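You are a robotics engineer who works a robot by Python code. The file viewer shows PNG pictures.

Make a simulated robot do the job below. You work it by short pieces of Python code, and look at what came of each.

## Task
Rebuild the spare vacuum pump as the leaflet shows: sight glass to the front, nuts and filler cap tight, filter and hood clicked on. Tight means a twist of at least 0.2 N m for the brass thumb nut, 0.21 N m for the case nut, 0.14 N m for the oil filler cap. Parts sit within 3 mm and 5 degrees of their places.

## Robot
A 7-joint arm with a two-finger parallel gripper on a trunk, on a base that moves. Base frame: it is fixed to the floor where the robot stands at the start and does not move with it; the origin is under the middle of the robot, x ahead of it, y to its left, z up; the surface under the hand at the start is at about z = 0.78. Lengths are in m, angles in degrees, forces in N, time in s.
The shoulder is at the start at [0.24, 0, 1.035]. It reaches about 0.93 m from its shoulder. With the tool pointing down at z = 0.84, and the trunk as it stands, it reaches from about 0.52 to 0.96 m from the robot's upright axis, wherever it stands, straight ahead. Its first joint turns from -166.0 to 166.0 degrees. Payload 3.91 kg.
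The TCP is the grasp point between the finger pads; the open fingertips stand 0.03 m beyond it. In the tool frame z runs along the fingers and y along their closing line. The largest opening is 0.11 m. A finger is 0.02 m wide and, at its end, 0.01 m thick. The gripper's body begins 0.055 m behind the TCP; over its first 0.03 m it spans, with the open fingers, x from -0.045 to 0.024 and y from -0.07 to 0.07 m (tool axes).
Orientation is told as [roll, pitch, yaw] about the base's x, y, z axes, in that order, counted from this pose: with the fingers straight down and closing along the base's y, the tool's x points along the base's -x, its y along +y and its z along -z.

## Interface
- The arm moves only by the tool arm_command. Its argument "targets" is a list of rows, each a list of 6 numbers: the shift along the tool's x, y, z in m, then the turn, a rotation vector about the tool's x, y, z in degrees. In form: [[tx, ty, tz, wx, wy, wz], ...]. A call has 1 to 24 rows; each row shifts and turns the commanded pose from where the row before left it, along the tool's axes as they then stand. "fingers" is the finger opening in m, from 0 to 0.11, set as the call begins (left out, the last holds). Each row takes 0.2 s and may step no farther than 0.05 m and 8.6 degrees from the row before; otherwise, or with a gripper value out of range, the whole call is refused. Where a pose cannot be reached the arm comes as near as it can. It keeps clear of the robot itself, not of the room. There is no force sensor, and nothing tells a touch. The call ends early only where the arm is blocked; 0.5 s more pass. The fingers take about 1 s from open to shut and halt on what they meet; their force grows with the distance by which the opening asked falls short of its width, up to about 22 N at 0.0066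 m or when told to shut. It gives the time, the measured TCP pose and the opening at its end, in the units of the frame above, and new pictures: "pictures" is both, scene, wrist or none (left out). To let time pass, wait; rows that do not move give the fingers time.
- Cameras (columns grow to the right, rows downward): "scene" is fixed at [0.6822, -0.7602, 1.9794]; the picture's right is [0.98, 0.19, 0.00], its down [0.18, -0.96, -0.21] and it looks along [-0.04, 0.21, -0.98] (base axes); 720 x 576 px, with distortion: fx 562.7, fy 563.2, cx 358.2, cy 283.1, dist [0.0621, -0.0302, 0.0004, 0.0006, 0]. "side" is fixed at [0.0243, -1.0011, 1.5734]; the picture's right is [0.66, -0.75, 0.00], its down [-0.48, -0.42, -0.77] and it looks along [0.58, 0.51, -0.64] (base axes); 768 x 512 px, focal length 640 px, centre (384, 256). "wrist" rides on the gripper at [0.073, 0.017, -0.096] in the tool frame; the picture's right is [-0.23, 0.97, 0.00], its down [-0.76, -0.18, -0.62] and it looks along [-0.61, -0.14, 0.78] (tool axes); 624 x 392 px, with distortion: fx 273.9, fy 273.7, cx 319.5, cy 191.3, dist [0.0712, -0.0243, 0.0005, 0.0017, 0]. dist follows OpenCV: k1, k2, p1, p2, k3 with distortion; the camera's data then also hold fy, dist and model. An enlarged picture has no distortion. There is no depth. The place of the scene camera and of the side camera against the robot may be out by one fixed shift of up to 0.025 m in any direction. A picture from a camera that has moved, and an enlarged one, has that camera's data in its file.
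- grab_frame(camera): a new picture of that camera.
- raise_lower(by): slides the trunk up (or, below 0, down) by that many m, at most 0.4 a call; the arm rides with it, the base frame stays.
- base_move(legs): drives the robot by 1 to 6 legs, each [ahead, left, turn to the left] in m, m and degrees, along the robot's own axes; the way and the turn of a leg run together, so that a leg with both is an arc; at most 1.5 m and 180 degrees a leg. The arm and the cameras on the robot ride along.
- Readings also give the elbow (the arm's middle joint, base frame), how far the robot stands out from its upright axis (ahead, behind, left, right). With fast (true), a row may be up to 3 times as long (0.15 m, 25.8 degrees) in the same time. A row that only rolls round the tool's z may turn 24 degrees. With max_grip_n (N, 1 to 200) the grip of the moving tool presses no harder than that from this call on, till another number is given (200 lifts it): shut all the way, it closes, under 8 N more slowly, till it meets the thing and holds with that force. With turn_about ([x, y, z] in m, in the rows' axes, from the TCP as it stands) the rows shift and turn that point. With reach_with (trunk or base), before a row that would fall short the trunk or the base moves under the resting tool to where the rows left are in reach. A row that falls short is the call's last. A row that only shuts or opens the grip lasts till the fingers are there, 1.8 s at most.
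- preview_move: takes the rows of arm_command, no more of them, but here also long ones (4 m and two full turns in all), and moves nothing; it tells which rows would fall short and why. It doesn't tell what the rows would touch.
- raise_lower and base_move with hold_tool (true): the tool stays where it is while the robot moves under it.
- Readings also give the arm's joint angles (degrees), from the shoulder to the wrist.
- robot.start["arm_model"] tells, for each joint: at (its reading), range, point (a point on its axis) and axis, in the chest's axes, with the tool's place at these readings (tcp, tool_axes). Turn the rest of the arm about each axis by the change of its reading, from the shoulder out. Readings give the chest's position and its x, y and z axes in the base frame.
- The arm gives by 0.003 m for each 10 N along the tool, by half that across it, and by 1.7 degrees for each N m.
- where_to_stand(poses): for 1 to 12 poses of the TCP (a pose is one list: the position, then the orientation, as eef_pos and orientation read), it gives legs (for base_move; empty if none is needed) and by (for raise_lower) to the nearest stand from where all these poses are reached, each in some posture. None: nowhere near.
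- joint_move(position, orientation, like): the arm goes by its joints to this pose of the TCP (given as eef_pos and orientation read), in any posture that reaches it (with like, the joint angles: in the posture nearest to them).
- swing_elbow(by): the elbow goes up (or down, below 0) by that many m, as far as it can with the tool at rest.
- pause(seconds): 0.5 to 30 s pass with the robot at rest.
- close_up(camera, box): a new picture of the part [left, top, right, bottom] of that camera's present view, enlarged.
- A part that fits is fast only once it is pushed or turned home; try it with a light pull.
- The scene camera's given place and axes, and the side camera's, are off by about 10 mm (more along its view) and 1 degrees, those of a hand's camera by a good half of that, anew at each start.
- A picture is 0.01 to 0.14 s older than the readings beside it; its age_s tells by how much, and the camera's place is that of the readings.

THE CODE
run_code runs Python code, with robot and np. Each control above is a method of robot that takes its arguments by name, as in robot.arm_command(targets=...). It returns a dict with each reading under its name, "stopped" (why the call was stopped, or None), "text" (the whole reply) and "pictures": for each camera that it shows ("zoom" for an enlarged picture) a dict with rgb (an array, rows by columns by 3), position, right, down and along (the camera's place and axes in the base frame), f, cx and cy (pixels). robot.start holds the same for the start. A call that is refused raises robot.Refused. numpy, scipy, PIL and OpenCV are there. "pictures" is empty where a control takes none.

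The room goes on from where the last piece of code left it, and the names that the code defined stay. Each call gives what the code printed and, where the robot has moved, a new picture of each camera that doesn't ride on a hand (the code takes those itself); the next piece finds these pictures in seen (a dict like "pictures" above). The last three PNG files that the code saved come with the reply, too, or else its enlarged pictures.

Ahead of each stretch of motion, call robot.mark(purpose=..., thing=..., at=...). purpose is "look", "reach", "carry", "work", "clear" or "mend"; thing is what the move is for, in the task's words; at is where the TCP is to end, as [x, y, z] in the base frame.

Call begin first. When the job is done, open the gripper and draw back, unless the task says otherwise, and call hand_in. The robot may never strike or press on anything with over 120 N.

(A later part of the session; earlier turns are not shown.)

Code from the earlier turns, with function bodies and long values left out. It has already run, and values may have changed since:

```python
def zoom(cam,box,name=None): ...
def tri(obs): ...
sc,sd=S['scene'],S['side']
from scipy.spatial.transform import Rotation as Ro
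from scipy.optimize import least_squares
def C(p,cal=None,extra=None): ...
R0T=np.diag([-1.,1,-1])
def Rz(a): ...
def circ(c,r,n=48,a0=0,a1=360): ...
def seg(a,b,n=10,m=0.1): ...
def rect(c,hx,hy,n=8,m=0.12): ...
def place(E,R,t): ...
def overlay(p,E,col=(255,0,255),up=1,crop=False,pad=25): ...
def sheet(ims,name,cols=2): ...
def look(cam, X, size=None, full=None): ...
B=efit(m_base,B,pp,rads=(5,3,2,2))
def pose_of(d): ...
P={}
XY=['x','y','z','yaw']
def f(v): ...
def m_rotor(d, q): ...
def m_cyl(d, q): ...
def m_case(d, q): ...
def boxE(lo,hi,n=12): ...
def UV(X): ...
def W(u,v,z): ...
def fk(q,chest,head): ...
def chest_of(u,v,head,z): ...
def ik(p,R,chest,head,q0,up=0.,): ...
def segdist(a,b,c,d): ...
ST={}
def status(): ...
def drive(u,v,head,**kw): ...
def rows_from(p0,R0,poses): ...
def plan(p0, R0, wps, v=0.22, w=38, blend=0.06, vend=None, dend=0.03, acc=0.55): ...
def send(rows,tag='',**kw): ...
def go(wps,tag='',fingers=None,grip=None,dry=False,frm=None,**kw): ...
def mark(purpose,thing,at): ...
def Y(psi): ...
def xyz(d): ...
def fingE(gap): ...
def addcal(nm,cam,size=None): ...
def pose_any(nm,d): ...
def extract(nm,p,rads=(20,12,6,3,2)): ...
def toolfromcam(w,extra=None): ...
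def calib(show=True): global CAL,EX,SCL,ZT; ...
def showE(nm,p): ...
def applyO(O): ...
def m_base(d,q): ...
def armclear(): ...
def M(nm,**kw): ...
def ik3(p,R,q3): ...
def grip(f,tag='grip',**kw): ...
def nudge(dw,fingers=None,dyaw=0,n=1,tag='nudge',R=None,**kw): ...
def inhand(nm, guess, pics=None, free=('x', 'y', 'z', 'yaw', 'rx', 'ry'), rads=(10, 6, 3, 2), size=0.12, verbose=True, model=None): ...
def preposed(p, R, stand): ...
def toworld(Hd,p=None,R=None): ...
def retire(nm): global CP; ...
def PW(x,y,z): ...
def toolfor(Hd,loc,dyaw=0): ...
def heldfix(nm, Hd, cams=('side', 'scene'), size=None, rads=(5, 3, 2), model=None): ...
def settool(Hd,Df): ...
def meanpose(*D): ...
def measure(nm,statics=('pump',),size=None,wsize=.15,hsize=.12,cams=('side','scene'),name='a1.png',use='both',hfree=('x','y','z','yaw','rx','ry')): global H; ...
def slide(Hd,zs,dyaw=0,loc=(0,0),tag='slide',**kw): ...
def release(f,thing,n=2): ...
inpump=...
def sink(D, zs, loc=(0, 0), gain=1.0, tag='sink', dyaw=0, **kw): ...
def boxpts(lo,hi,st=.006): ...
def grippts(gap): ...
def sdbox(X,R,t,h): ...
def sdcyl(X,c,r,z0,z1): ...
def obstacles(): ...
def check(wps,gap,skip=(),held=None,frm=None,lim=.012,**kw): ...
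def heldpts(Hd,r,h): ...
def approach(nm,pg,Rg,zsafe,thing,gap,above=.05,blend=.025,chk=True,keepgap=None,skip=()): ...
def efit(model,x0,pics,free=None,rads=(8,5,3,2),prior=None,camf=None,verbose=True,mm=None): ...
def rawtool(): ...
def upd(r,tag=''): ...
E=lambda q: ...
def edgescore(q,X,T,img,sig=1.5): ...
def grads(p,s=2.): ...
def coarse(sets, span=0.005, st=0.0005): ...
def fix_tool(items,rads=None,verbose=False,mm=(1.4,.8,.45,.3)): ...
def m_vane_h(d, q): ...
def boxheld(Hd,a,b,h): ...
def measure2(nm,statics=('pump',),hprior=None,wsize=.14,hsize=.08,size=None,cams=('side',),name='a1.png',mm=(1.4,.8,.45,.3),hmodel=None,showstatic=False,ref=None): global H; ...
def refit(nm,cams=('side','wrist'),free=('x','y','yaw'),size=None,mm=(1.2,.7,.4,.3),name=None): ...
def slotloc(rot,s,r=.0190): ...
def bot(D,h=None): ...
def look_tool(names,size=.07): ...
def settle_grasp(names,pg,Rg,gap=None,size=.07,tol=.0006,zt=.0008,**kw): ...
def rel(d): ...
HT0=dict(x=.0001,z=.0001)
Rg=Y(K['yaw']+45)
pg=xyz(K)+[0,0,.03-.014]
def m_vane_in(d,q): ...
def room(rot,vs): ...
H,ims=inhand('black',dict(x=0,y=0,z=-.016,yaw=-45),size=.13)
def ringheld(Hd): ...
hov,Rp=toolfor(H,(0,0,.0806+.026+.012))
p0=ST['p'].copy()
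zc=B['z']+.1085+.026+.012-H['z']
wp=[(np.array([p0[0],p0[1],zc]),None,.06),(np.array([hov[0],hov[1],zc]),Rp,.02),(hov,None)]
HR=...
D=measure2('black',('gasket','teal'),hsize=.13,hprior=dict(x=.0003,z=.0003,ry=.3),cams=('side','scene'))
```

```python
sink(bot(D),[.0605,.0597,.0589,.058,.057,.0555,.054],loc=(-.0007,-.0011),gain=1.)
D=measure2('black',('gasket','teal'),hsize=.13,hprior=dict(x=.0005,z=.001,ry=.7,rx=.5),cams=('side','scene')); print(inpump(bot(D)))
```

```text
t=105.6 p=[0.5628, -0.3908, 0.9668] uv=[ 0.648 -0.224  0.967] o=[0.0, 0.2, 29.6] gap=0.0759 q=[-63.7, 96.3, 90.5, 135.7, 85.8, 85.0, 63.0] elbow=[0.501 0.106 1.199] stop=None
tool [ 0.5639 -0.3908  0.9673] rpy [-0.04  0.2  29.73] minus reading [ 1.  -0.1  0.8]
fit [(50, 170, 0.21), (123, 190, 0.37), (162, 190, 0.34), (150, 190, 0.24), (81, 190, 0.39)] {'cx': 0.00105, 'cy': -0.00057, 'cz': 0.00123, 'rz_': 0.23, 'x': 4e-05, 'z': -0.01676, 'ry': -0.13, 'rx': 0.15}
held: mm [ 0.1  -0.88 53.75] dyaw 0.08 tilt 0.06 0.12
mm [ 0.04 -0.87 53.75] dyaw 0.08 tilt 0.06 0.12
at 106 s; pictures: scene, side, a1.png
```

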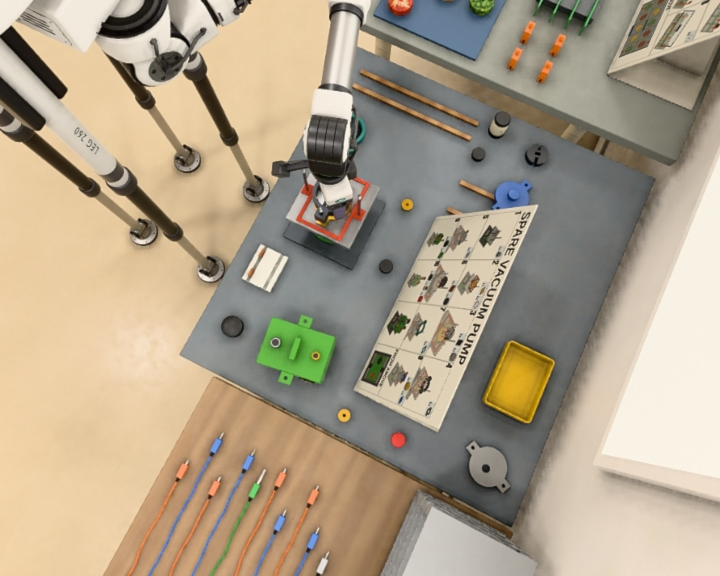

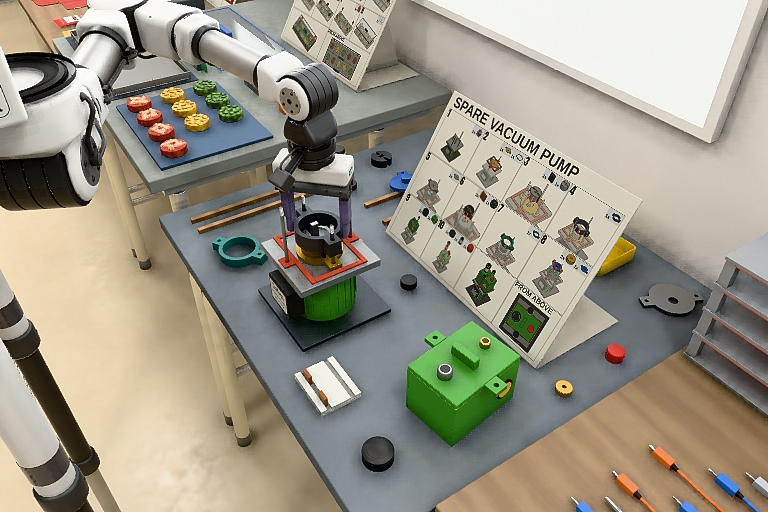

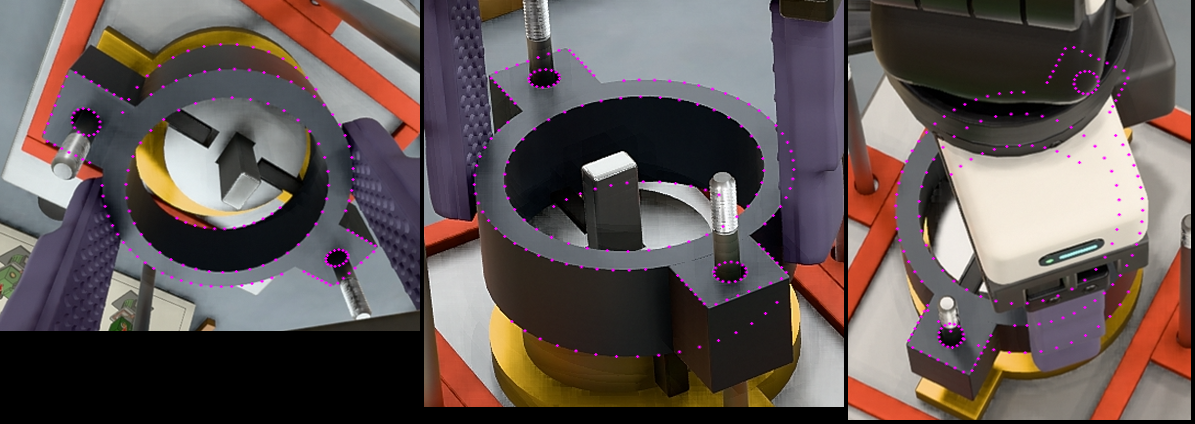

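```python
z0=D['z']-B['z']; Rp_=Rz(B['yaw'])
steps=[(.050,0),(.045,0),(.041,.0004),(.0375,.0009),(.035,.0012),(.0334,.0012)]
send(rows_from(np.zeros(3),ST['R'],[(Rp_@[0,dy,z-z0],ST['R']) for z,dy in steps]),'sink')
D=measure2('black',('teal',),hsize=.13,hprior=dict(x=.0005,z=.001,ry=.7,rx=.5),cams=('side','scene'))
```

```text
t=107.0 p=[0.5637, -0.3887, 0.9478] uv=[ 0.648 -0.222  0.948] o=[-0.1, 0.1, 29.6] gap=0.0759 q=[-63.8, 95.1, 93.6, 135.9, 88.9, 83.6, 62.9] elbow=[0.501 0.108 1.192] stop=None
tool [ 0.5633 -0.3887  0.9482] rpy [-0.14  0.19 29.67] minus reading [-0.3 -0.1 -0. ]
fit [(81, 190, 0.2), (150, 190, 0.16), (134, 190, 0.17), (82, 190, 0.35)] {'cx': -0.00032, 'cy': -0.00075, 'cz': -0.00027, 'rz_': 0.03, 'x': 0.00014, 'z': -0.01707, 'ry': -0.1, 'rx': 0.11}
held: mm [-0.82  0.79 34.59] dyaw 0.04 tilt -0.07 0.06
at 107 s; pictures: scene, side, a1.png
```

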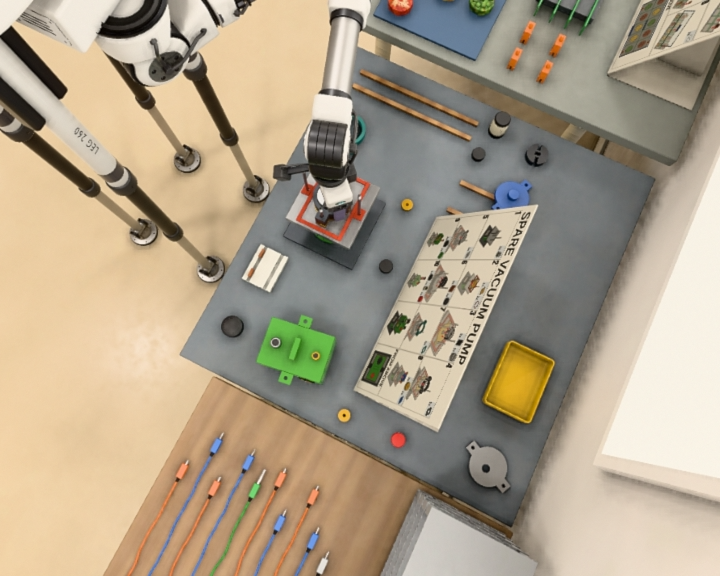

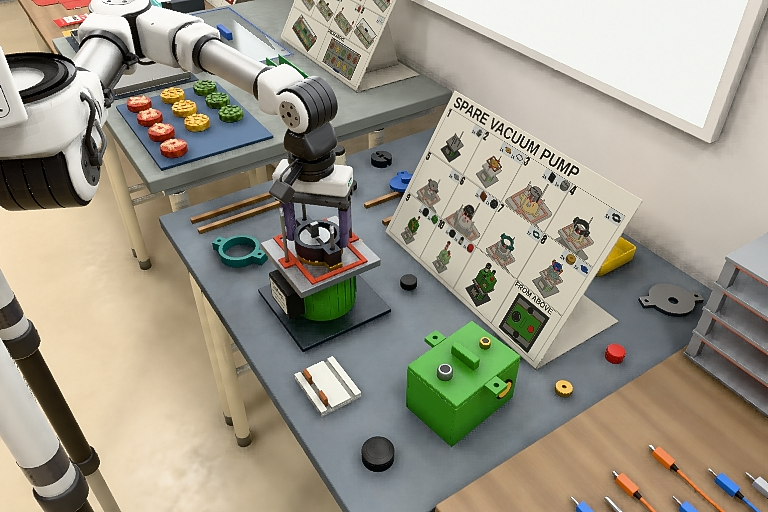

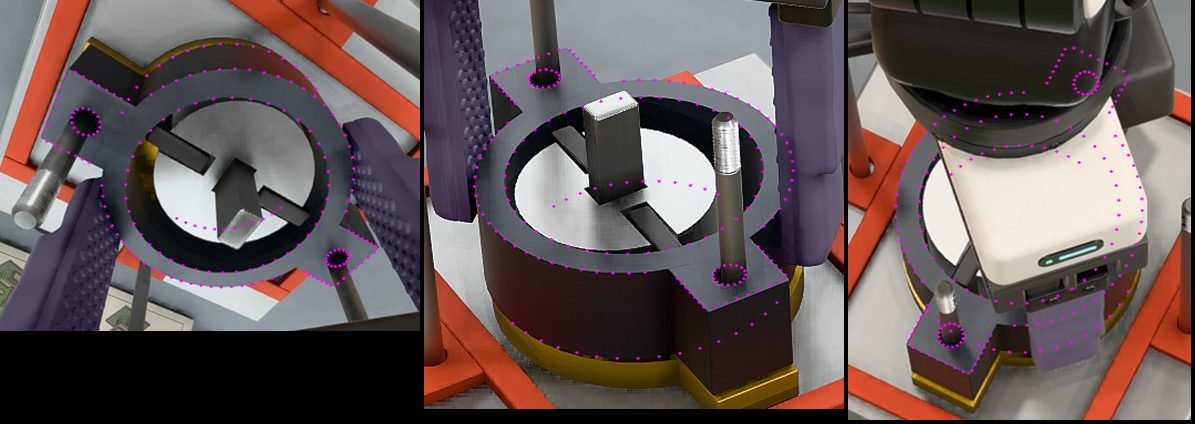

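```python
P['black']={**D,'z':B['z']+.034,'rx':0,'ry':0}; B['z0']=.034
G=P['grey']; pg=np.array([G['x'],G['y'],ZT+.0312]); Rg=Y(G['yaw']-45)
LT=(W(.998,-.115,1.043),W(1.003,-.535,1.043))
a,_=tri([(C(sc),(440,430)),(C(sd),(642,202))]); b,_=tri([(C(sc),(537,205)),(C(sd),(455,91))]); LT=(b,a); print(UV(a),UV(b))
def ikq3(p,R,q3,st,q0):
    ch=chest_of(*st,1.165)
    def f(q):
        a,b,pts=fk(q,ch,st[2]); return np.r_[(a-p)*1000,Ro.from_matrix(b@R.T).as_rotvec()*300,q[2]-q3]
    s=least_squares(f,q0); return s.x,fk(s.x,ch,st[2])[2],s.cost
for st in [(.295,-.30,-15.7),(.295,-.30,-20),(.30,-.295,-22),(.31,-.28,-18)]:
    for lean in (0,6):
        R=Ro.from_rotvec(np.radians(lean)*Rg[:,1]).as_matrix()@Rg; out=[]
        for q3 in (147,138,130,120):
            q,pts,c=ikq3(pg,R,q3,st,np.array([0,100,140,50,40,60,120.])); out.append(round(segdist(pts[5],pts[3],*LT)[0],3))
        print(st,lean,out,q.round(0),UV(pts[5]),round(c,2))
```

```text
[ 1.005 -0.532  1.039] [ 0.997 -0.114  1.043]
(0.295, -0.3, -15.7) 0 [np.float64(0.06), np.float64(0.056), np.float64(0.052), np.float64(0.044)] [  1.  89. 120.  47.  69.  68. 116.] [ 1.16  -0.548  1.015] 0.0
(0.295, -0.3, -15.7) 6 [np.float64(0.053), np.float64(0.05), np.float64(0.046), np.float64(0.04)] [  4.  87. 120.  37.  62.  73. 124.] [ 1.181 -0.54   1.014] 0.0
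(0.295, -0.3, -20) 0 [np.float64(0.063), np.float64(0.059), np.float64(0.054), np.float64(0.046)] [ -6.  89. 120.  49.  70.  67. 116.] [ 1.16  -0.548  1.015] 0.0
(0.295, -0.3, -20) 6 [np.float64(0.058), np.float64(0.054), np.float64(0.05), np.float64(0.043)] [ -3.  87. 120.  41.  63.  72. 124.] [ 1.181 -0.54   1.014] 0.0
(0.3, -0.295, -22) 0 [np.float64(0.066), np.float64(0.062), np.float64(0.057), np.float64(0.048)] [ -9.  90. 120.  52.  70.  67. 115.] [ 1.16  -0.548  1.015] 0.0
(0.3, -0.295, -22) 6 [np.float64(0.063), np.float64(0.059), np.float64(0.054), np.float64(0.046)] [ -7.  88. 120.  44.  63.  71. 122.] [ 1.181 -0.54   1.014] 0.0
(0.31, -0.28, -18) 0 [np.float64(0.068), np.float64(0.064), np.float64(0.059), np.float64(0.051)] [ -2.  90. 120.  51.  70.  67. 112.] [ 1.16  -0.548  1.015] 0.0
(0.31, -0.28, -18) 6 [np.float64(0.064), np.float64(0.06), np.float64(0.056), np.float64(0.048)] [  0.  88. 120.  43.  63.  71. 120.] [ 1.181 -0.54   1.014] 0.0
at 107 s; pictures: none, as the robot has not moved
```

```python
release(.09,'black ring')
SG=(.30,-.29,-20)
p1,R1=preposed(np.array([pg[0],pg[1],1.11]),Rg,SG); print(UV(p1)); p0=ST['p'].copy()
wp=[(np.array([p0[0],p0[1],1.10]),ST['R'],.04),(p1,R1)]
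if check(wp,.09)>4:
    mark('reach','grey plate',pg)
    if go(wp,'to grey'):
        drive(*SG)
        wp=[(np.array([pg[0],pg[1],.93]),Rg)]
        check(wp+[(pg,Rg)],.09,lim=.05)
        pp=[look(k,xyz(P['black'])) for k in ('scene','side')]; sheet([overlay(p,M('black'),crop=400) for p in pp],'a1.png')
```

```text
t=107.7 p=[0.563, -0.3884, 0.9469] uv=[ 0.647 -0.222  0.947] o=[-0.1, 0.1, 29.6] gap=0.0897 q=[-63.8, 95.1, 93.8, 135.9, 89.1, 83.6, 62.9] elbow=[0.502 0.107 1.186] stop=None
[ 0.951 -0.392  1.11 ]
near: {'black': (6.0, 0.0)}
13 rows
t=110.9 p=[0.8097, -0.6366, 1.1089] uv=[ 0.952 -0.394  1.109] o=[0.1, 0.1, 8.5] gap=0.0897 q=[-7.5, 103.5, 88.6, 47.9, 80.8, 100.2, 114.5] elbow=[ 0.666 -0.19   1.248] stop=None
t=113.2 p=[0.9639, -0.8434, 1.109] uv=[ 1.156 -0.551  1.109] o=[0.2, 0.0, 4.0] gap=0.0897 q=[-7.5, 103.5, 88.6, 47.9, 80.9, 100.1, 114.5] elbow=[ 0.888 -0.323  1.245] stop=None
base [ 0.296 -0.287  0.   ] -20.1 chest [0.3381, -0.4057, 1.1618] [-0.676, 0.006] [0.931, 0.34, 0.34, 0.34]
near: {'leaflet': (40.1, 0.48), 'rack': (36.0, 0.48), 'wall': (31.8, 0.77), 'bin': (47.9, 0.9), 'grey': (7.0, 0.97)}
at 113 s; pictures: scene, side, a1.png
```

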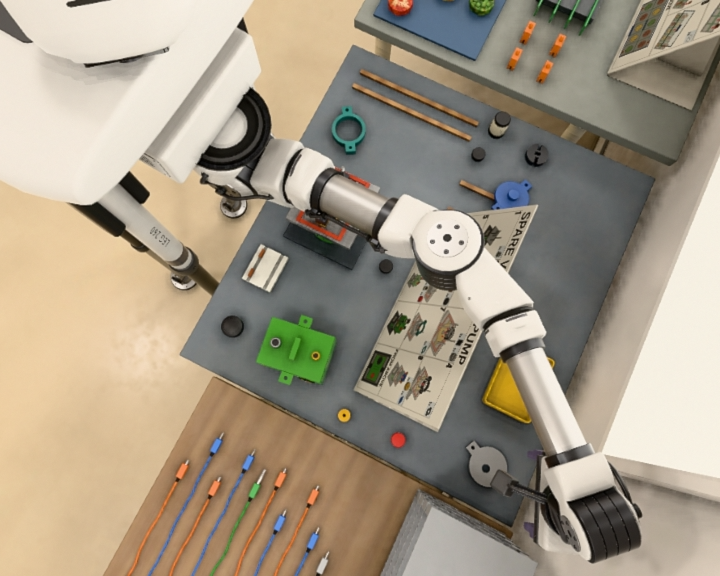

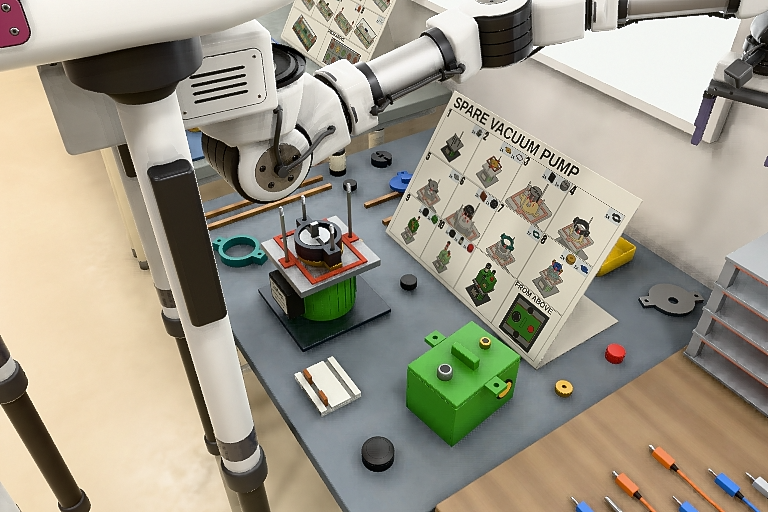

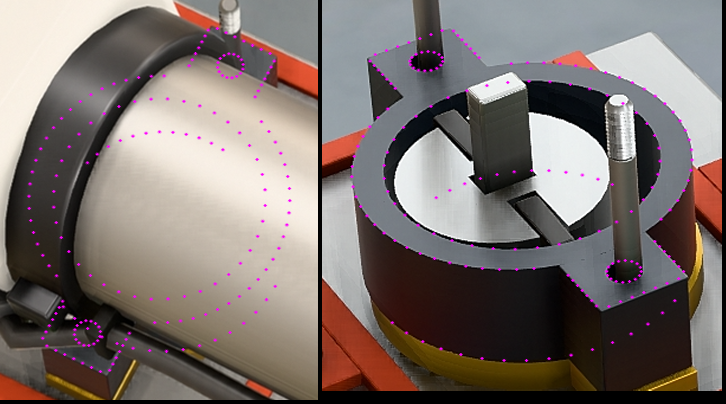

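```python
for z in (.93,.91,.89):
    q,pts=ik3(np.array([pg[0],pg[1],z]),Rg,95); print(z,np.round(segdist(pts[5],pts[3],*LT),3))
go([(np.array([pg[0],pg[1],.90]),Rg)],'above grey'); armclear()
ims=look_tool(('grey',),.13); off=ST['p']-rawtool()[0]
upd(robot.swing_elbow(by=.2),'elbow'); armclear()
ims=look_tool(('grey',),.13)
go([(pg,Rg)],'at grey',vend=.08,dend=.008); armclear()
ims=look_tool(('grey',),.13); print((ST['R'].T@(pg-ST['p'])*1000).round(2))
sheet(ims+[zoom('side',[520,90,768,255])['rgb']],'a1.png')
```

```text
0.93 [0.109 0.559]
0.91 [0.093 0.559]
0.89 [0.078 0.559]
7 rows
t=115.0 p=[0.9683, -0.8436, 0.9011] uv=[ 1.16  -0.55   0.901] o=[0.2, 0.0, 4.0] gap=0.0897 q=[-10.2, 87.8, 96.1, 54.1, 88.2, 83.9, 111.9] elbow=[ 0.899 -0.305  1.141] stop=None
forearm to leaflet edge [0.088 0.559]
fit [(144, 162, 0.13)] {'cx': -0.00012, 'cy': -0.00035, 'cz': 0.00085, 'rz_': -0.0}
tool [ 0.9699 -0.8429  0.9008] rpy [0.2 0.1 4. ] minus reading [0.8 0.2 0.3]
t=116.6 p=[0.9685, -0.8435, 0.9012] uv=[ 1.161 -0.55   0.901] o=[0.2, 0.0, 4.0] gap=0.0897 q=[-0.3, 106.2, 139.9, 54.1, 43.3, 64.5, 120.8] elbow=[ 0.884 -0.353  1.236] stop=None
forearm to leaflet edge [0.128 0.373]
fit [(144, 162, 0.14)] {'cx': -0.00015, 'cy': -0.00054, 'cz': 0.00101, 'rz_': 0.0}
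tool [ 0.9701 -0.843   0.901 ] rpy [0.16 0.08 4.02] minus reading [0.8 0.  0.4]
4 rows
t=118.0 p=[0.9675, -0.8429, 0.8102] uv=[ 1.159 -0.55   0.81 ] o=[-0.1, 0.1, 4.4] gap=0.0897 q=[-3.1, 91.8, 126.3, 48.5, 62.6, 64.9, 116.8] elbow=[ 0.894 -0.344  1.153] stop=None
forearm to leaflet edge [0.049 0.508]
fit [(154, 162, 0.14)] {'cx': -0.00039, 'cy': -0.00078, 'cz': 0.00075, 'rz_': -0.02}
tool [ 0.9695 -0.8424  0.8101] rpy [-0.09  0.11  4.42] minus reading [ 0.8 -0.2  0.3]
[0.49 1.18 0.18]
at 118 s; pictures: scene, side, a1.png
```

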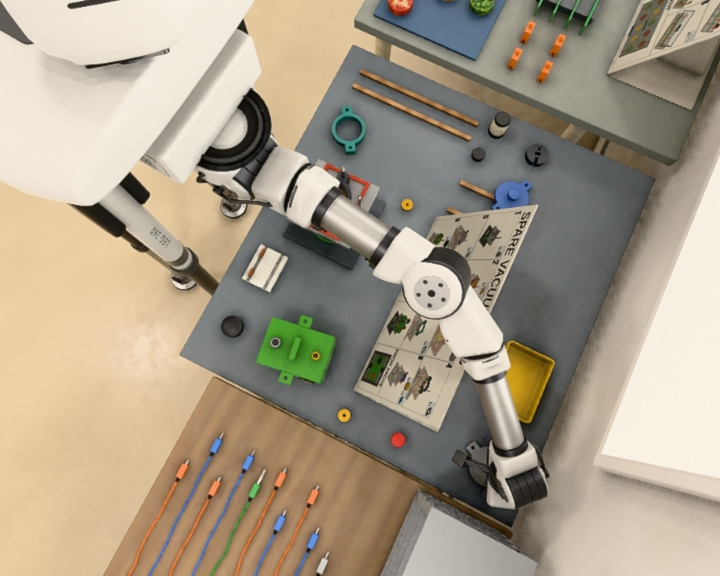

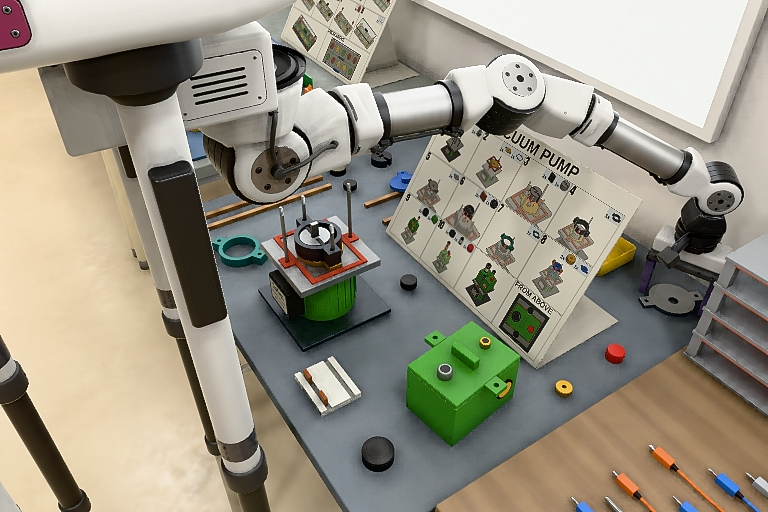

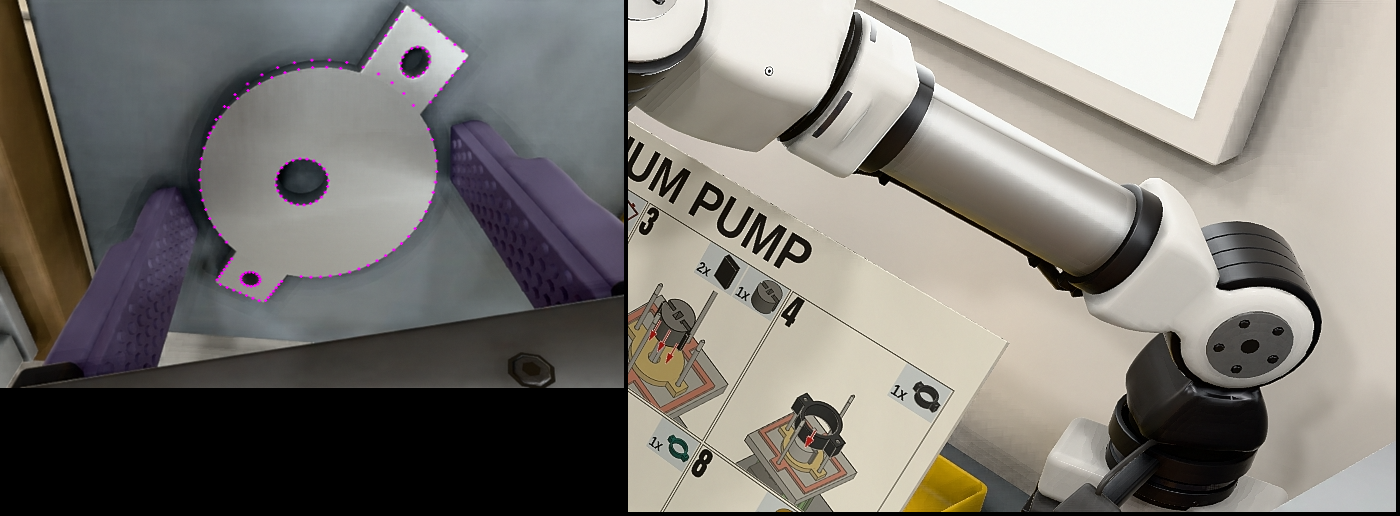

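```python
grip(0.0); armclear()
H,ims=inhand('grey',dict(x=0,y=0,z=-.0235,yaw=45),size=.13); retire('grey')
SC=(.08,-.04,-15.7)
hov,Rp=toolfor(H,(0,0,.1085+.008+.022)); p1,R1=preposed(hov,Rp,SC); print(UV(p1)); p0=ST['p'].copy()
wp=[(np.array([p0[0],p0[1],1.125]),ST['R'],.05),(W(.93,-.52,1.125),None),(p1,R1)]
if abs(H['ry'])<2 and check(wp,.076,skip=('grey',),held=ringheld(H),lim=.03)>10:
    mark('carry','grey plate',toolfor(H,(0,0,.042))[0])
    if go(wp,'carry grey'):
        drive(*SC)
        D=measure2('grey',('pump','gasket'),hsize=.13,hprior=HR,cams=('side','scene'))
```

```text
t=119.1 p=[0.9674, -0.8426, 0.8101] uv=[ 1.159 -0.549  0.81 ] o=[0.0, 0.1, 4.4] gap=0.0728 q=[-2.9, 91.7, 126.3, 48.3, 62.7, 65.1, 116.8] elbow=[ 0.898 -0.344  1.154] stop=None
forearm to leaflet edge [0.048 0.508]
fit [(146, 162, 0.14)] {'x': -0.00023, 'y': -2e-05, 'z': -0.02343, 'yaw': 45.13, 'rx': 0.09, 'ry': 0.02}
[ 0.849 -0.513  1.059]
near: {}
18 rows
t=123.8 p=[0.6772, -0.7202, 1.0554] uv=[ 0.847 -0.51   1.055] o=[0.2, -0.5, -65.1] gap=0.0728 q=[-37.0, 104.1, 79.8, 127.0, 73.1, 89.3, 133.8] elbow=[ 0.849 -0.146  1.257] stop=None
t=126.6 p=[0.5666, -0.3845, 1.0574] uv=[ 0.65  -0.217  1.057] o=[0.2, -0.4, -60.6] gap=0.0728 q=[-37.0, 104.1, 79.8, 127.1, 73.1, 89.3, 133.8] elbow=[0.623 0.143 1.255] stop=None
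base [ 0.081 -0.042  0.   ] -15.4 chest [0.2038, -0.0972, 1.1613] [-0.676, 0.006] [0.627, 0.34, 0.34, 0.34]
tool [ 0.5675 -0.3848  1.0575] rpy [  0.21  -0.38 -60.37] minus reading [0.3 0.3 0.6]
fit [(78, 208, 0.46), (45, 170, 0.68), (149, 162, 0.21), (91, 162, 0.26), (82, 162, 0.47)] {'cx': -0.00046, 'cy': 0.00102, 'cz': 0.00066, 'rz_': 0.11, 'x': -0.00025, 'y': -1e-05, 'z': -0.02358, 'yaw': 45.04, 'ry': 0.02, 'rx': 0.07}
held: mm [  1.85   6.09 136.72] dyaw 0.32 tilt -0.17 -0.42
at 127 s; pictures: scene, side, a1.png
```

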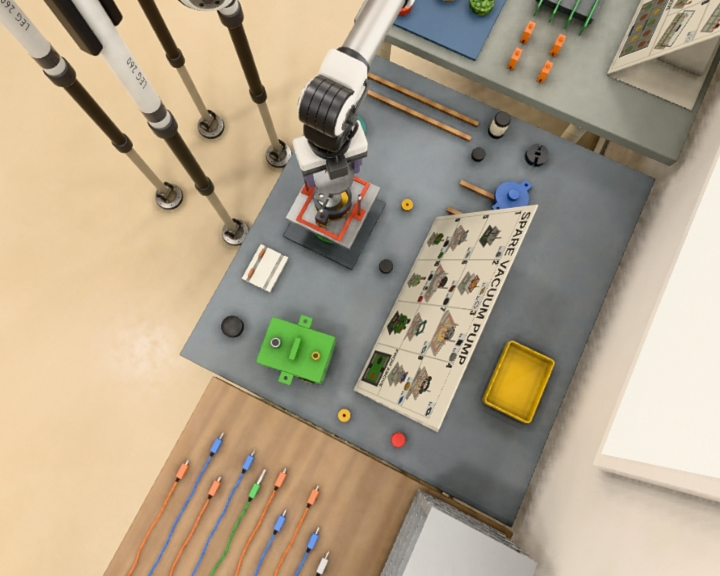

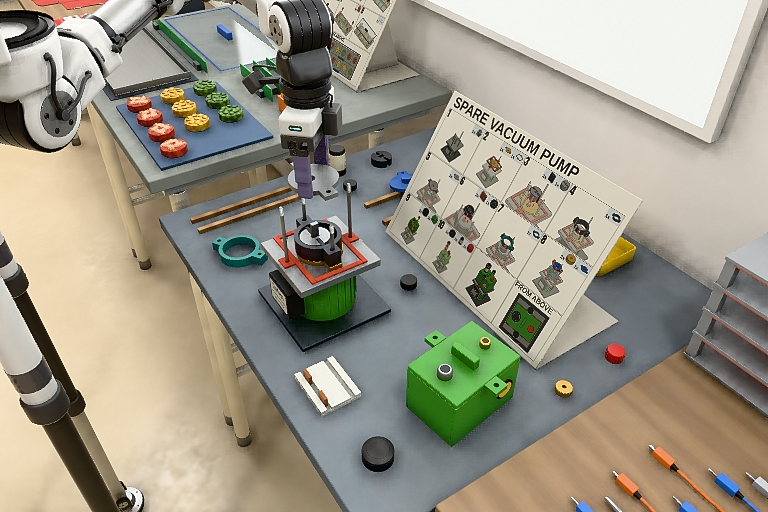

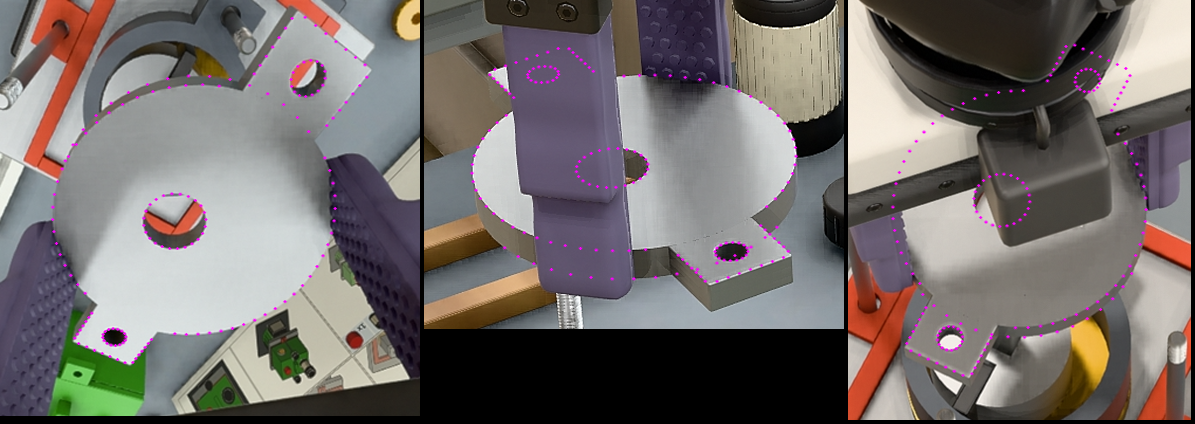

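```python
slide(H,[.128,.116,.105,.097,.0925,.0905])
D=measure2('grey',('pump','gasket'),hsize=.13,hprior=HT0,cams=('side','scene'))
e=Rz(-B['yaw'])@(xyz(D)-xyz(B))
if np.hypot(*e[:2])<.0025:
    sink(D,[.0895,.088,.086,.083,.079,.074],gain=.7)
    D=measure2('grey',('pump','gasket'),hsize=.13,hprior=dict(x=.0005,z=.001,ry=.7,rx=.5),cams=('side','scene'))
```

```text
t=128.1 p=[0.5632, -0.391, 1.01] uv=[ 0.648 -0.224  1.01 ] o=[-0.1, -0.1, -60.8] gap=0.0728 q=[-35.4, 101.2, 86.2, 128.2, 79.0, 85.8, 132.5] elbow=[0.629 0.138 1.235] stop=None
tool [ 0.5647 -0.3907  1.0105] rpy [ -0.16  -0.09 -60.72] minus reading [1.5 0.1 0.7]
fit [(71, 208, 0.55), (30, 170, 0.79), (146, 162, 0.19), (92, 162, 0.18), (80, 162, 0.37)] {'cx': 0.0009, 'cy': 0.00011, 'cz': 0.00102, 'rz_': 0.15, 'x': -0.00025, 'z': -0.02357}
held: mm [ 0.28 -0.27 90.24] dyaw -0.07 tilt -0.11 0.05
t=129.6 p=[0.5634, -0.3899, 0.9956] uv=[ 0.648 -0.223  0.996] o=[-0.1, -0.1, -60.8] gap=0.0728 q=[-35.3, 100.2, 88.2, 128.7, 81.0, 84.8, 132.1] elbow=[0.632 0.134 1.226] stop=None
tool [ 0.5644 -0.3905  0.9954] rpy [ -0.13  -0.08 -60.7 ] minus reading [ 1.3 -0.5 -0. ]
fit [(88, 208, 0.59), (35, 170, 0.95), (150, 162, 0.24), (90, 162, 0.34), (79, 162, 0.33)] {'cx': 0.00092, 'cy': -0.00014, 'cz': 0.00038, 'rz_': 0.22, 'x': -0.00032, 'z': -0.02345, 'ry': -0.0, 'rx': -0.02}
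held: mm [-0.   -0.07 75.3 ] dyaw -0.03 tilt -0.15 0.10
at 130 s; pictures: scene, side, a1.png
```

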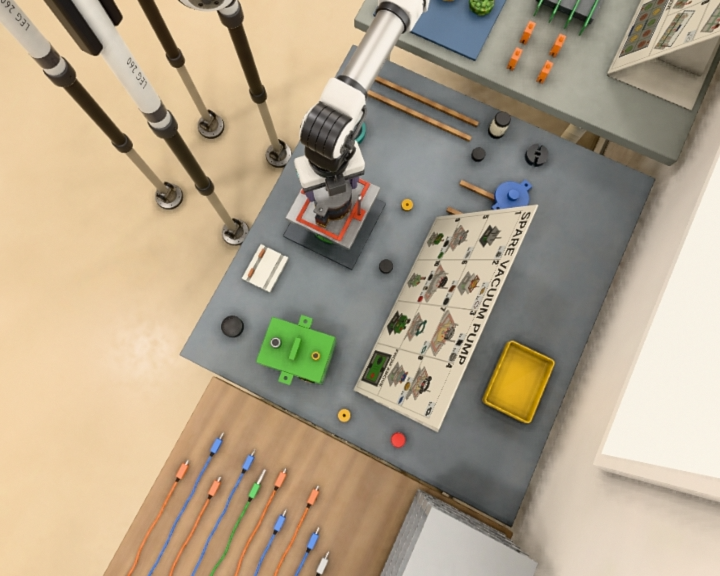

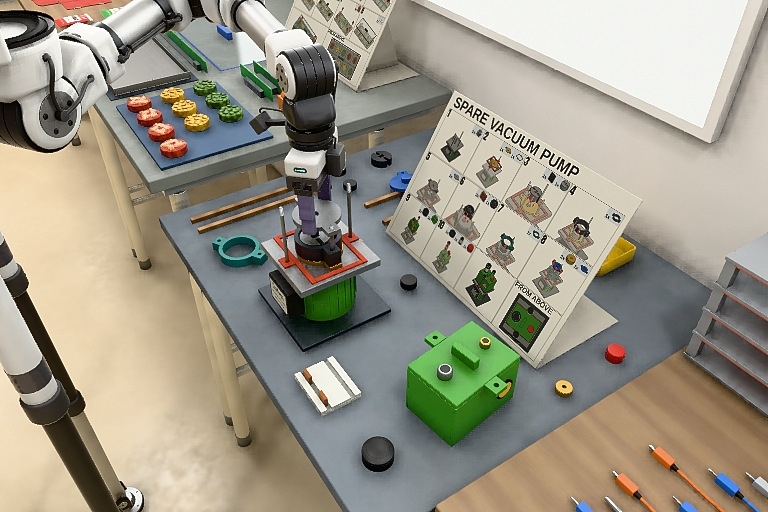

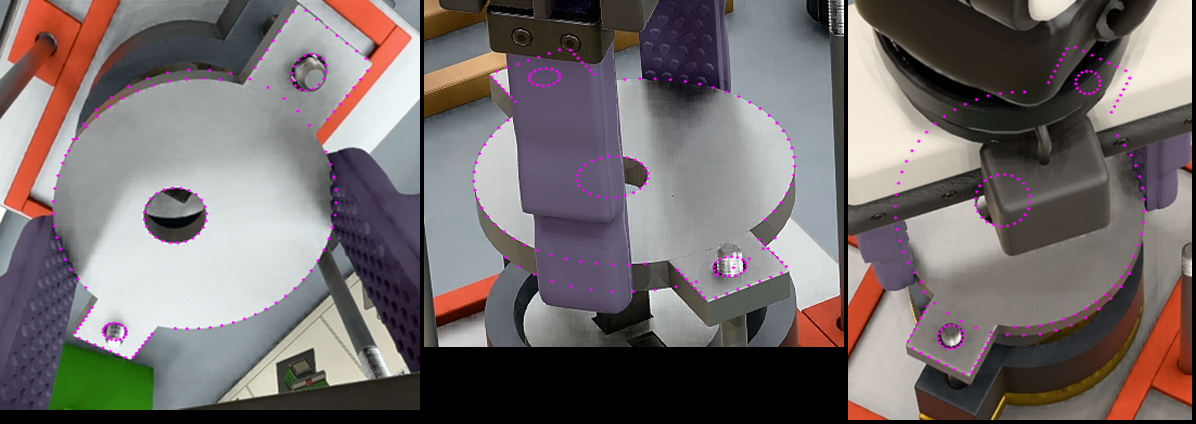

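```python
sink(D,[.070,.064,.057,.050,.045,.0425,.0412],gain=.7)
D=measure2('grey',('pump',),hsize=.13,hprior=dict(x=.0005,z=.001,ry=.7,rx=.5),cams=('side','scene'))
if abs(D['z']-B['z']-.042)<.0012:
    P['grey']={**D,'z':B['z']+.042,'rx':0,'ry':0}; B['z0']=.042
    release(.088,'grey plate')
    r2=P['rot2']; Rg=Y(r2['yaw']+45); pg=xyz(r2)+[0,0,.03-.012]; p0=ST['p'].copy()
    wp=[(np.array([p0[0],p0[1],1.055]),ST['R'],.02),(W(.80,-.05,1.055),None),(np.array([pg[0],pg[1],.97]),Rg),(pg+[0,0,.07],None)]
    if min(check(wp,.088),check([(pg,Rg)],.066,frm=(pg+[0,0,.07],Rg)))>4:
        mark('reach','black rotor',pg)
        if go(wp,'to rot2'):
            ims=look_tool(('rot2',),.09)
            ims=settle_grasp(('rot2',),pg,Rg,gap=.066,size=.08,tol=.0015,zt=.002)
            pp=[look(k,xyz(P['grey'])) for k in ('scene','side')]; sheet(ims+[overlay(p,M('grey'),crop=400) for p in pp],'a1.png',3)
```

```text
t=131.1 p=[0.5642, -0.3912, 0.9618] uv=[ 0.649 -0.224  0.962] o=[0.0, -0.1, -60.8] gap=0.0728 q=[-34.5, 98.2, 92.9, 128.9, 85.6, 82.5, 131.4] elbow=[0.638 0.137 1.21 ] stop=None
tool [ 0.5641 -0.3905  0.9625] rpy [  0.03  -0.13 -60.7 ] minus reading [0.2 0.5 0.6]
fit [(124, 208, 0.52), (123, 162, 0.23), (94, 162, 0.29), (72, 162, 0.28)] {'cx': 0.00078, 'cy': 0.00026, 'cz': 0.00034, 'rz_': -0.09, 'x': -0.00023, 'z': -0.02351, 'ry': 0.21, 'rx': 0.09}
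held: mm [ 0.17 -0.37 41.91] dyaw -0.08 tilt 0.13 -0.07
t=131.9 p=[0.5629, -0.3904, 0.9589] uv=[ 0.648 -0.224  0.959] o=[0.0, 0.0, -60.8] gap=0.0879 q=[-34.7, 98.0, 93.2, 129.1, 85.8, 82.4, 131.4] elbow=[0.636 0.138 1.21 ] stop=None
near: {'black': (9.3, 0.0), 'grey': (5.0, 0.0)}
near: {'rot2': (9.1, 0.75)}
19 rows
t=136.3 p=[0.9818, -0.1562, 0.8828] uv=[0.987 0.115 0.883] o=[-0.3, 0.1, 39.1] gap=0.0879 q=[-36.6, 87.8, 100.2, 47.8, 84.6, 80.9, 114.6] elbow=[0.629 0.148 1.139] stop=None
fit [(106, 112, 0.08)] {'cx': -0.00031, 'cy': -0.00051, 'cz': -0.00132, 'rz_': 0.08}
tool [ 0.9828 -0.1555  0.8832] rpy [-0.27  0.15 39.01] minus reading [ 0.4  0.1 -0.4]
5 rows
t=137.7 p=[0.9806, -0.1546, 0.8157] uv=[0.986 0.117 0.816] o=[0.4, 0.1, 38.5] gap=0.0658 q=[-34.3, 82.2, 102.2, 42.9, 86.5, 76.3, 116.9] elbow=[0.635 0.133 1.106] stop=None
fit [(102, 112, 0.08)] {'cx': -0.00097, 'cy': -0.00062, 'cz': -5e-05, 'rz_': 0.03}
tool [ 0.9801 -0.1548  0.8152] rpy [ 0.38  0.06 38.53] minus reading [-0.8 -0.4 -0.3]
error in tool axes [-0.64 -1.32  0.87]
at 138 s; pictures: scene, side, a1.png
```

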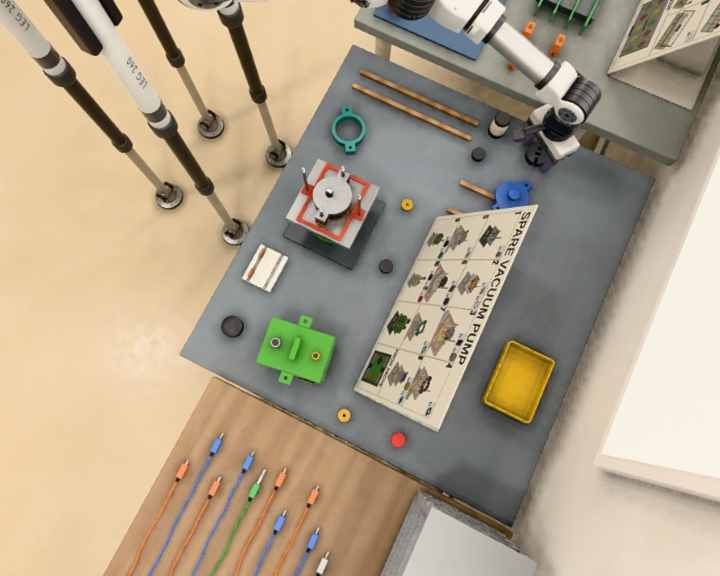

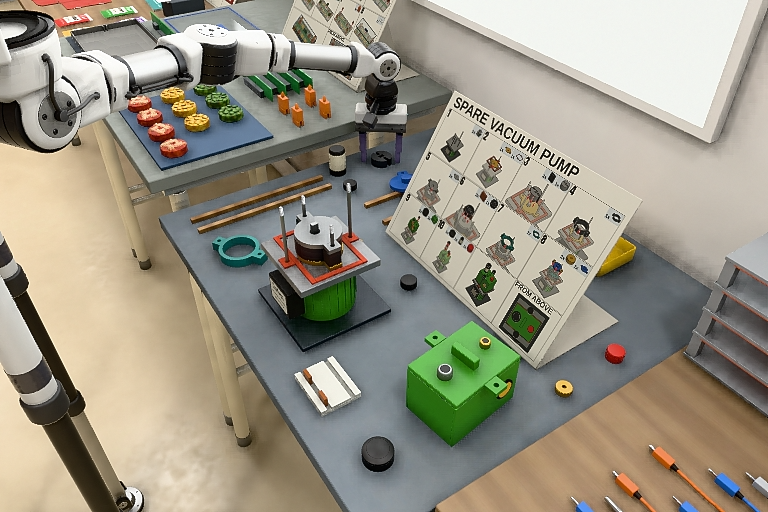

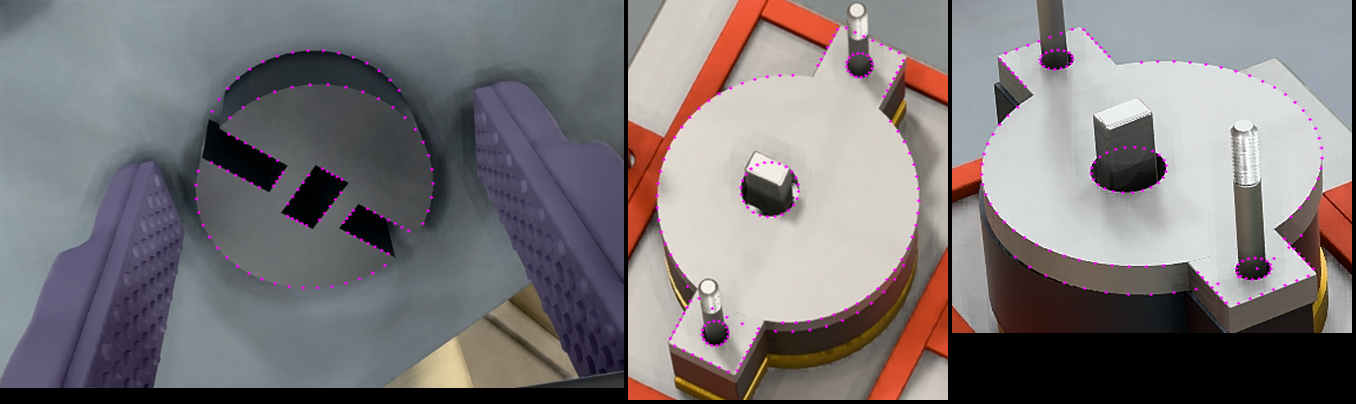

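```python
def m_shaft(d,q):
    R,t=pose_of(d); cp=R.T@(q['position']-t); sx,sy=np.sign(cp[:2]); F=rect([0,0,0],d['a'],d['b'],6,.2)
    for k in ((sx,-sy),(-sx,sy)): F.append(seg([k[0]*(d['a']+.0001),k[1]*(d['b']+.0001),-.002],[k[0]*(d['a']+.0001),k[1]*(d['b']+.0001),-.012],8))
    return place(F,R,t)
X=PW(-.006,0,.0578); pp=[look(k,X) for k in ('scene','side')]; s=efit(m_shaft,dict(x=X[0],y=X[1],z=X[2],yaw=B['yaw'],a=.0057,b=.0032),pp,rads=(3,2,2)); print('shaft',inpump(s))
pp=[look('scene',PW(0,0,.07)),look('side',PW(0,0,.07),.17)]; b2=efit(m_base,B,pp,free=XY,rads=(3,2,2)); print('pump',inpump(b2))
grip(0.0)
H,ims=inhand('rot2',dict(x=.0006,y=0,z=-.019,yaw=-45),size=.08); retire('rot2')
hov,Rp=toolfor(H,(-.006,0,.0578+.0175+.010)); p0=ST['p'].copy(); zc=B['z']+.1085+.0175+.012-H['z']
wp=[(np.array([p0[0],p0[1],.97]),None,.06),(W(.78,-.08,zc),None),(np.array([hov[0],hov[1],zc]),Rp,.02),(hov,None)]
if check(wp,.048,skip=('rot2',),held=heldpts(H,.024,.0175))>4:
    mark('carry','black rotor',toolfor(H,(-.006,0,.0595))[0]); go(wp,'carry rot2',vend=.05,dend=.01)
    D=measure2('rot2',('pump','gasket','grey'),hsize=.08,hprior=HR)
    sink(bot(D),[.082,.0788,.0772,.0765],loc=(-.006,0),gain=.7,dyaw=-(D['yaw']-B['yaw']))
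    D=measure2('rot2',('pump','gasket','grey'),hsize=.08,hprior=HT0); print(inpump(bot(D)))
```

```text
fit [(33, 40, 0.33), (40, 40, 0.18)] {'x': 0.55836, 'y': -0.38825, 'z': 0.95412, 'yaw': -12.5, 'a': 0.00552, 'b': 0.0033}
shaft mm [-5.89  0.17 57.24] dyaw 3.08 tilt 0.00 0.00
fit [(191, 208, 0.41), (197, 208, 0.32)] {'x': 0.56399, 'y': -0.38998, 'z': 0.89676, 'yaw': -15.55}
pump mm [-0.    0.02 -0.12] dyaw 0.02 tilt 0.00 0.00
t=139.2 p=[0.9804, -0.1546, 0.8161] uv=[0.986 0.116 0.816] o=[0.2, -0.1, 38.5] gap=0.0471 q=[-34.4, 82.2, 102.2, 43.0, 86.5, 76.3, 116.9] elbow=[0.638 0.136 1.104] stop=None
fit [(100, 112, 0.08)] {'x': 0.00054, 'y': 3e-05, 'z': -0.01883, 'yaw': -44.52, 'rx': -0.29, 'ry': -0.16}
near: {}
19 rows
t=143.4 p=[0.5581, -0.3902, 1.0002] uv=[ 0.643 -0.225  1.   ] o=[0.2, 0.1, 29.1] gap=0.0471 q=[-35.2, 105.7, 89.6, 129.2, 77.3, 80.4, 42.5] elbow=[0.625 0.131 1.258] stop=None
tool [ 0.5577 -0.3901  1.0008] rpy [ 0.18  0.14 29.08] minus reading [-0.6  0.1 -0.2]
fit [(120, 208, 0.54), (65, 170, 0.54), (68, 162, 0.56), (106, 112, 0.12), (100, 112, 0.07)] {'cx': -0.00085, 'cy': 0.00015, 'cz': -0.00091, 'rz_': -0.05, 'x': 0.0005, 'y': 1e-05, 'z': -0.01879, 'yaw': -44.54, 'ry': -0.05, 'rx': -0.31}
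held: mm [-5.76 -1.4  85.18] dyaw 0.12 tilt -0.16 0.02
t=144.6 p=[0.5561, -0.3889, 0.9905] uv=[ 0.641 -0.224  0.99 ] o=[0.1, 0.0, 28.9] gap=0.0471 q=[-35.1, 105.2, 90.9, 129.6, 78.6, 79.7, 42.1] elbow=[0.628 0.136 1.254] stop=None
tool [ 0.5573 -0.3893  0.9917] rpy [ 0.13  0.11 29.1 ] minus reading [-0.  -0.8  0.9]
fit [(127, 208, 0.43), (75, 170, 0.52), (70, 162, 0.63), (106, 112, 0.12), (103, 112, 0.14)] {'cx': -0.0014, 'cy': -0.00122, 'cz': 0.0005, 'rz_': 0.0, 'x': 0.00051, 'z': -0.01882}
held: mm [-6.29 -0.72 76.02] dyaw 0.13 tilt -0.18 -0.03
mm [-6.26 -0.78 76.02] dyaw 0.13 tilt -0.18 -0.03
at 145 s; pictures: scene, side, a1.png
```

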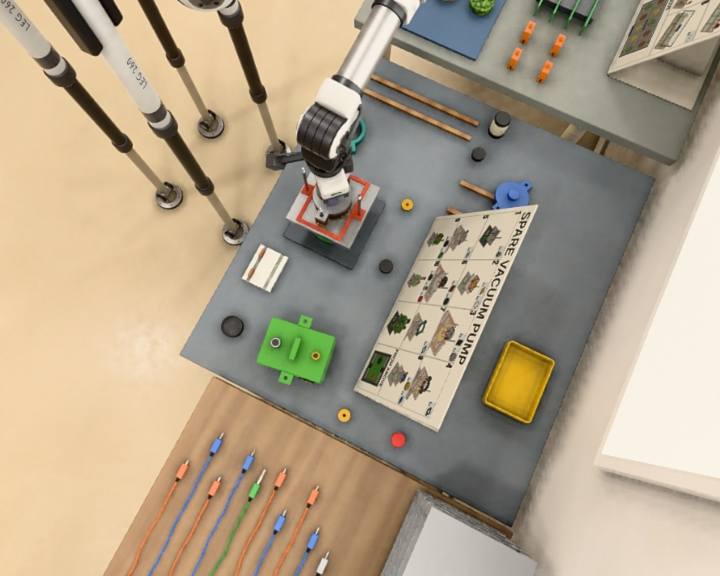

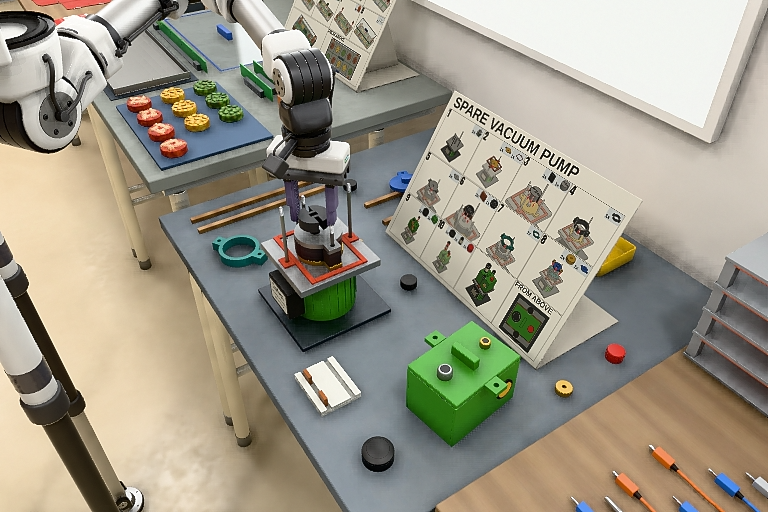

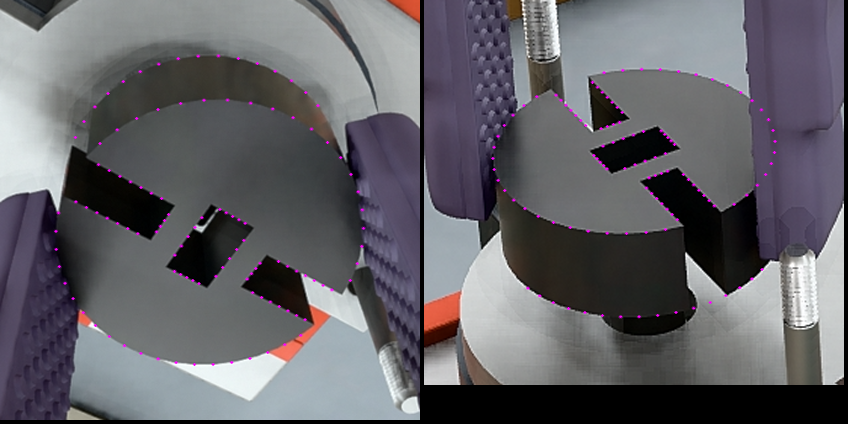

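```python
sink(bot(D),[.0758,.0754,.0746,.0734,.072],loc=(-.006,0),gain=.8)
D=measure2('rot2',('pump','gasket','grey'),hsize=.08,hprior=dict(x=.0005,z=.001,ry=.7,rx=.5)); print(inpump(bot(D)))
```

```text
t=145.9 p=[0.5577, -0.3876, 0.9878] uv=[ 0.642 -0.222  0.988] o=[0.1, 0.0, 28.9] gap=0.0471 q=[-35.1, 104.9, 91.5, 129.7, 79.2, 79.4, 42.2] elbow=[0.628 0.132 1.252] stop=None
tool [ 0.558  -0.3881  0.9878] rpy [ 0.12  0.1  29.11] minus reading [-0.2 -0.2  0.5]
fit [(131, 208, 0.54), (73, 170, 0.48), (67, 162, 0.54), (105, 112, 0.13), (101, 112, 0.1)] {'cx': -0.00083, 'cy': 3e-05, 'cz': 0.00097, 'rz_': -0.03, 'x': 0.0005, 'z': -0.0188, 'ry': -0.03, 'rx': -0.27}
held: mm [-5.96  0.59 72.22] dyaw 0.15 tilt -0.16 -0.01
mm [-5.95  0.54 72.22] dyaw 0.15 tilt -0.16 -0.01
at 146 s; pictures: scene, side, a1.png
```

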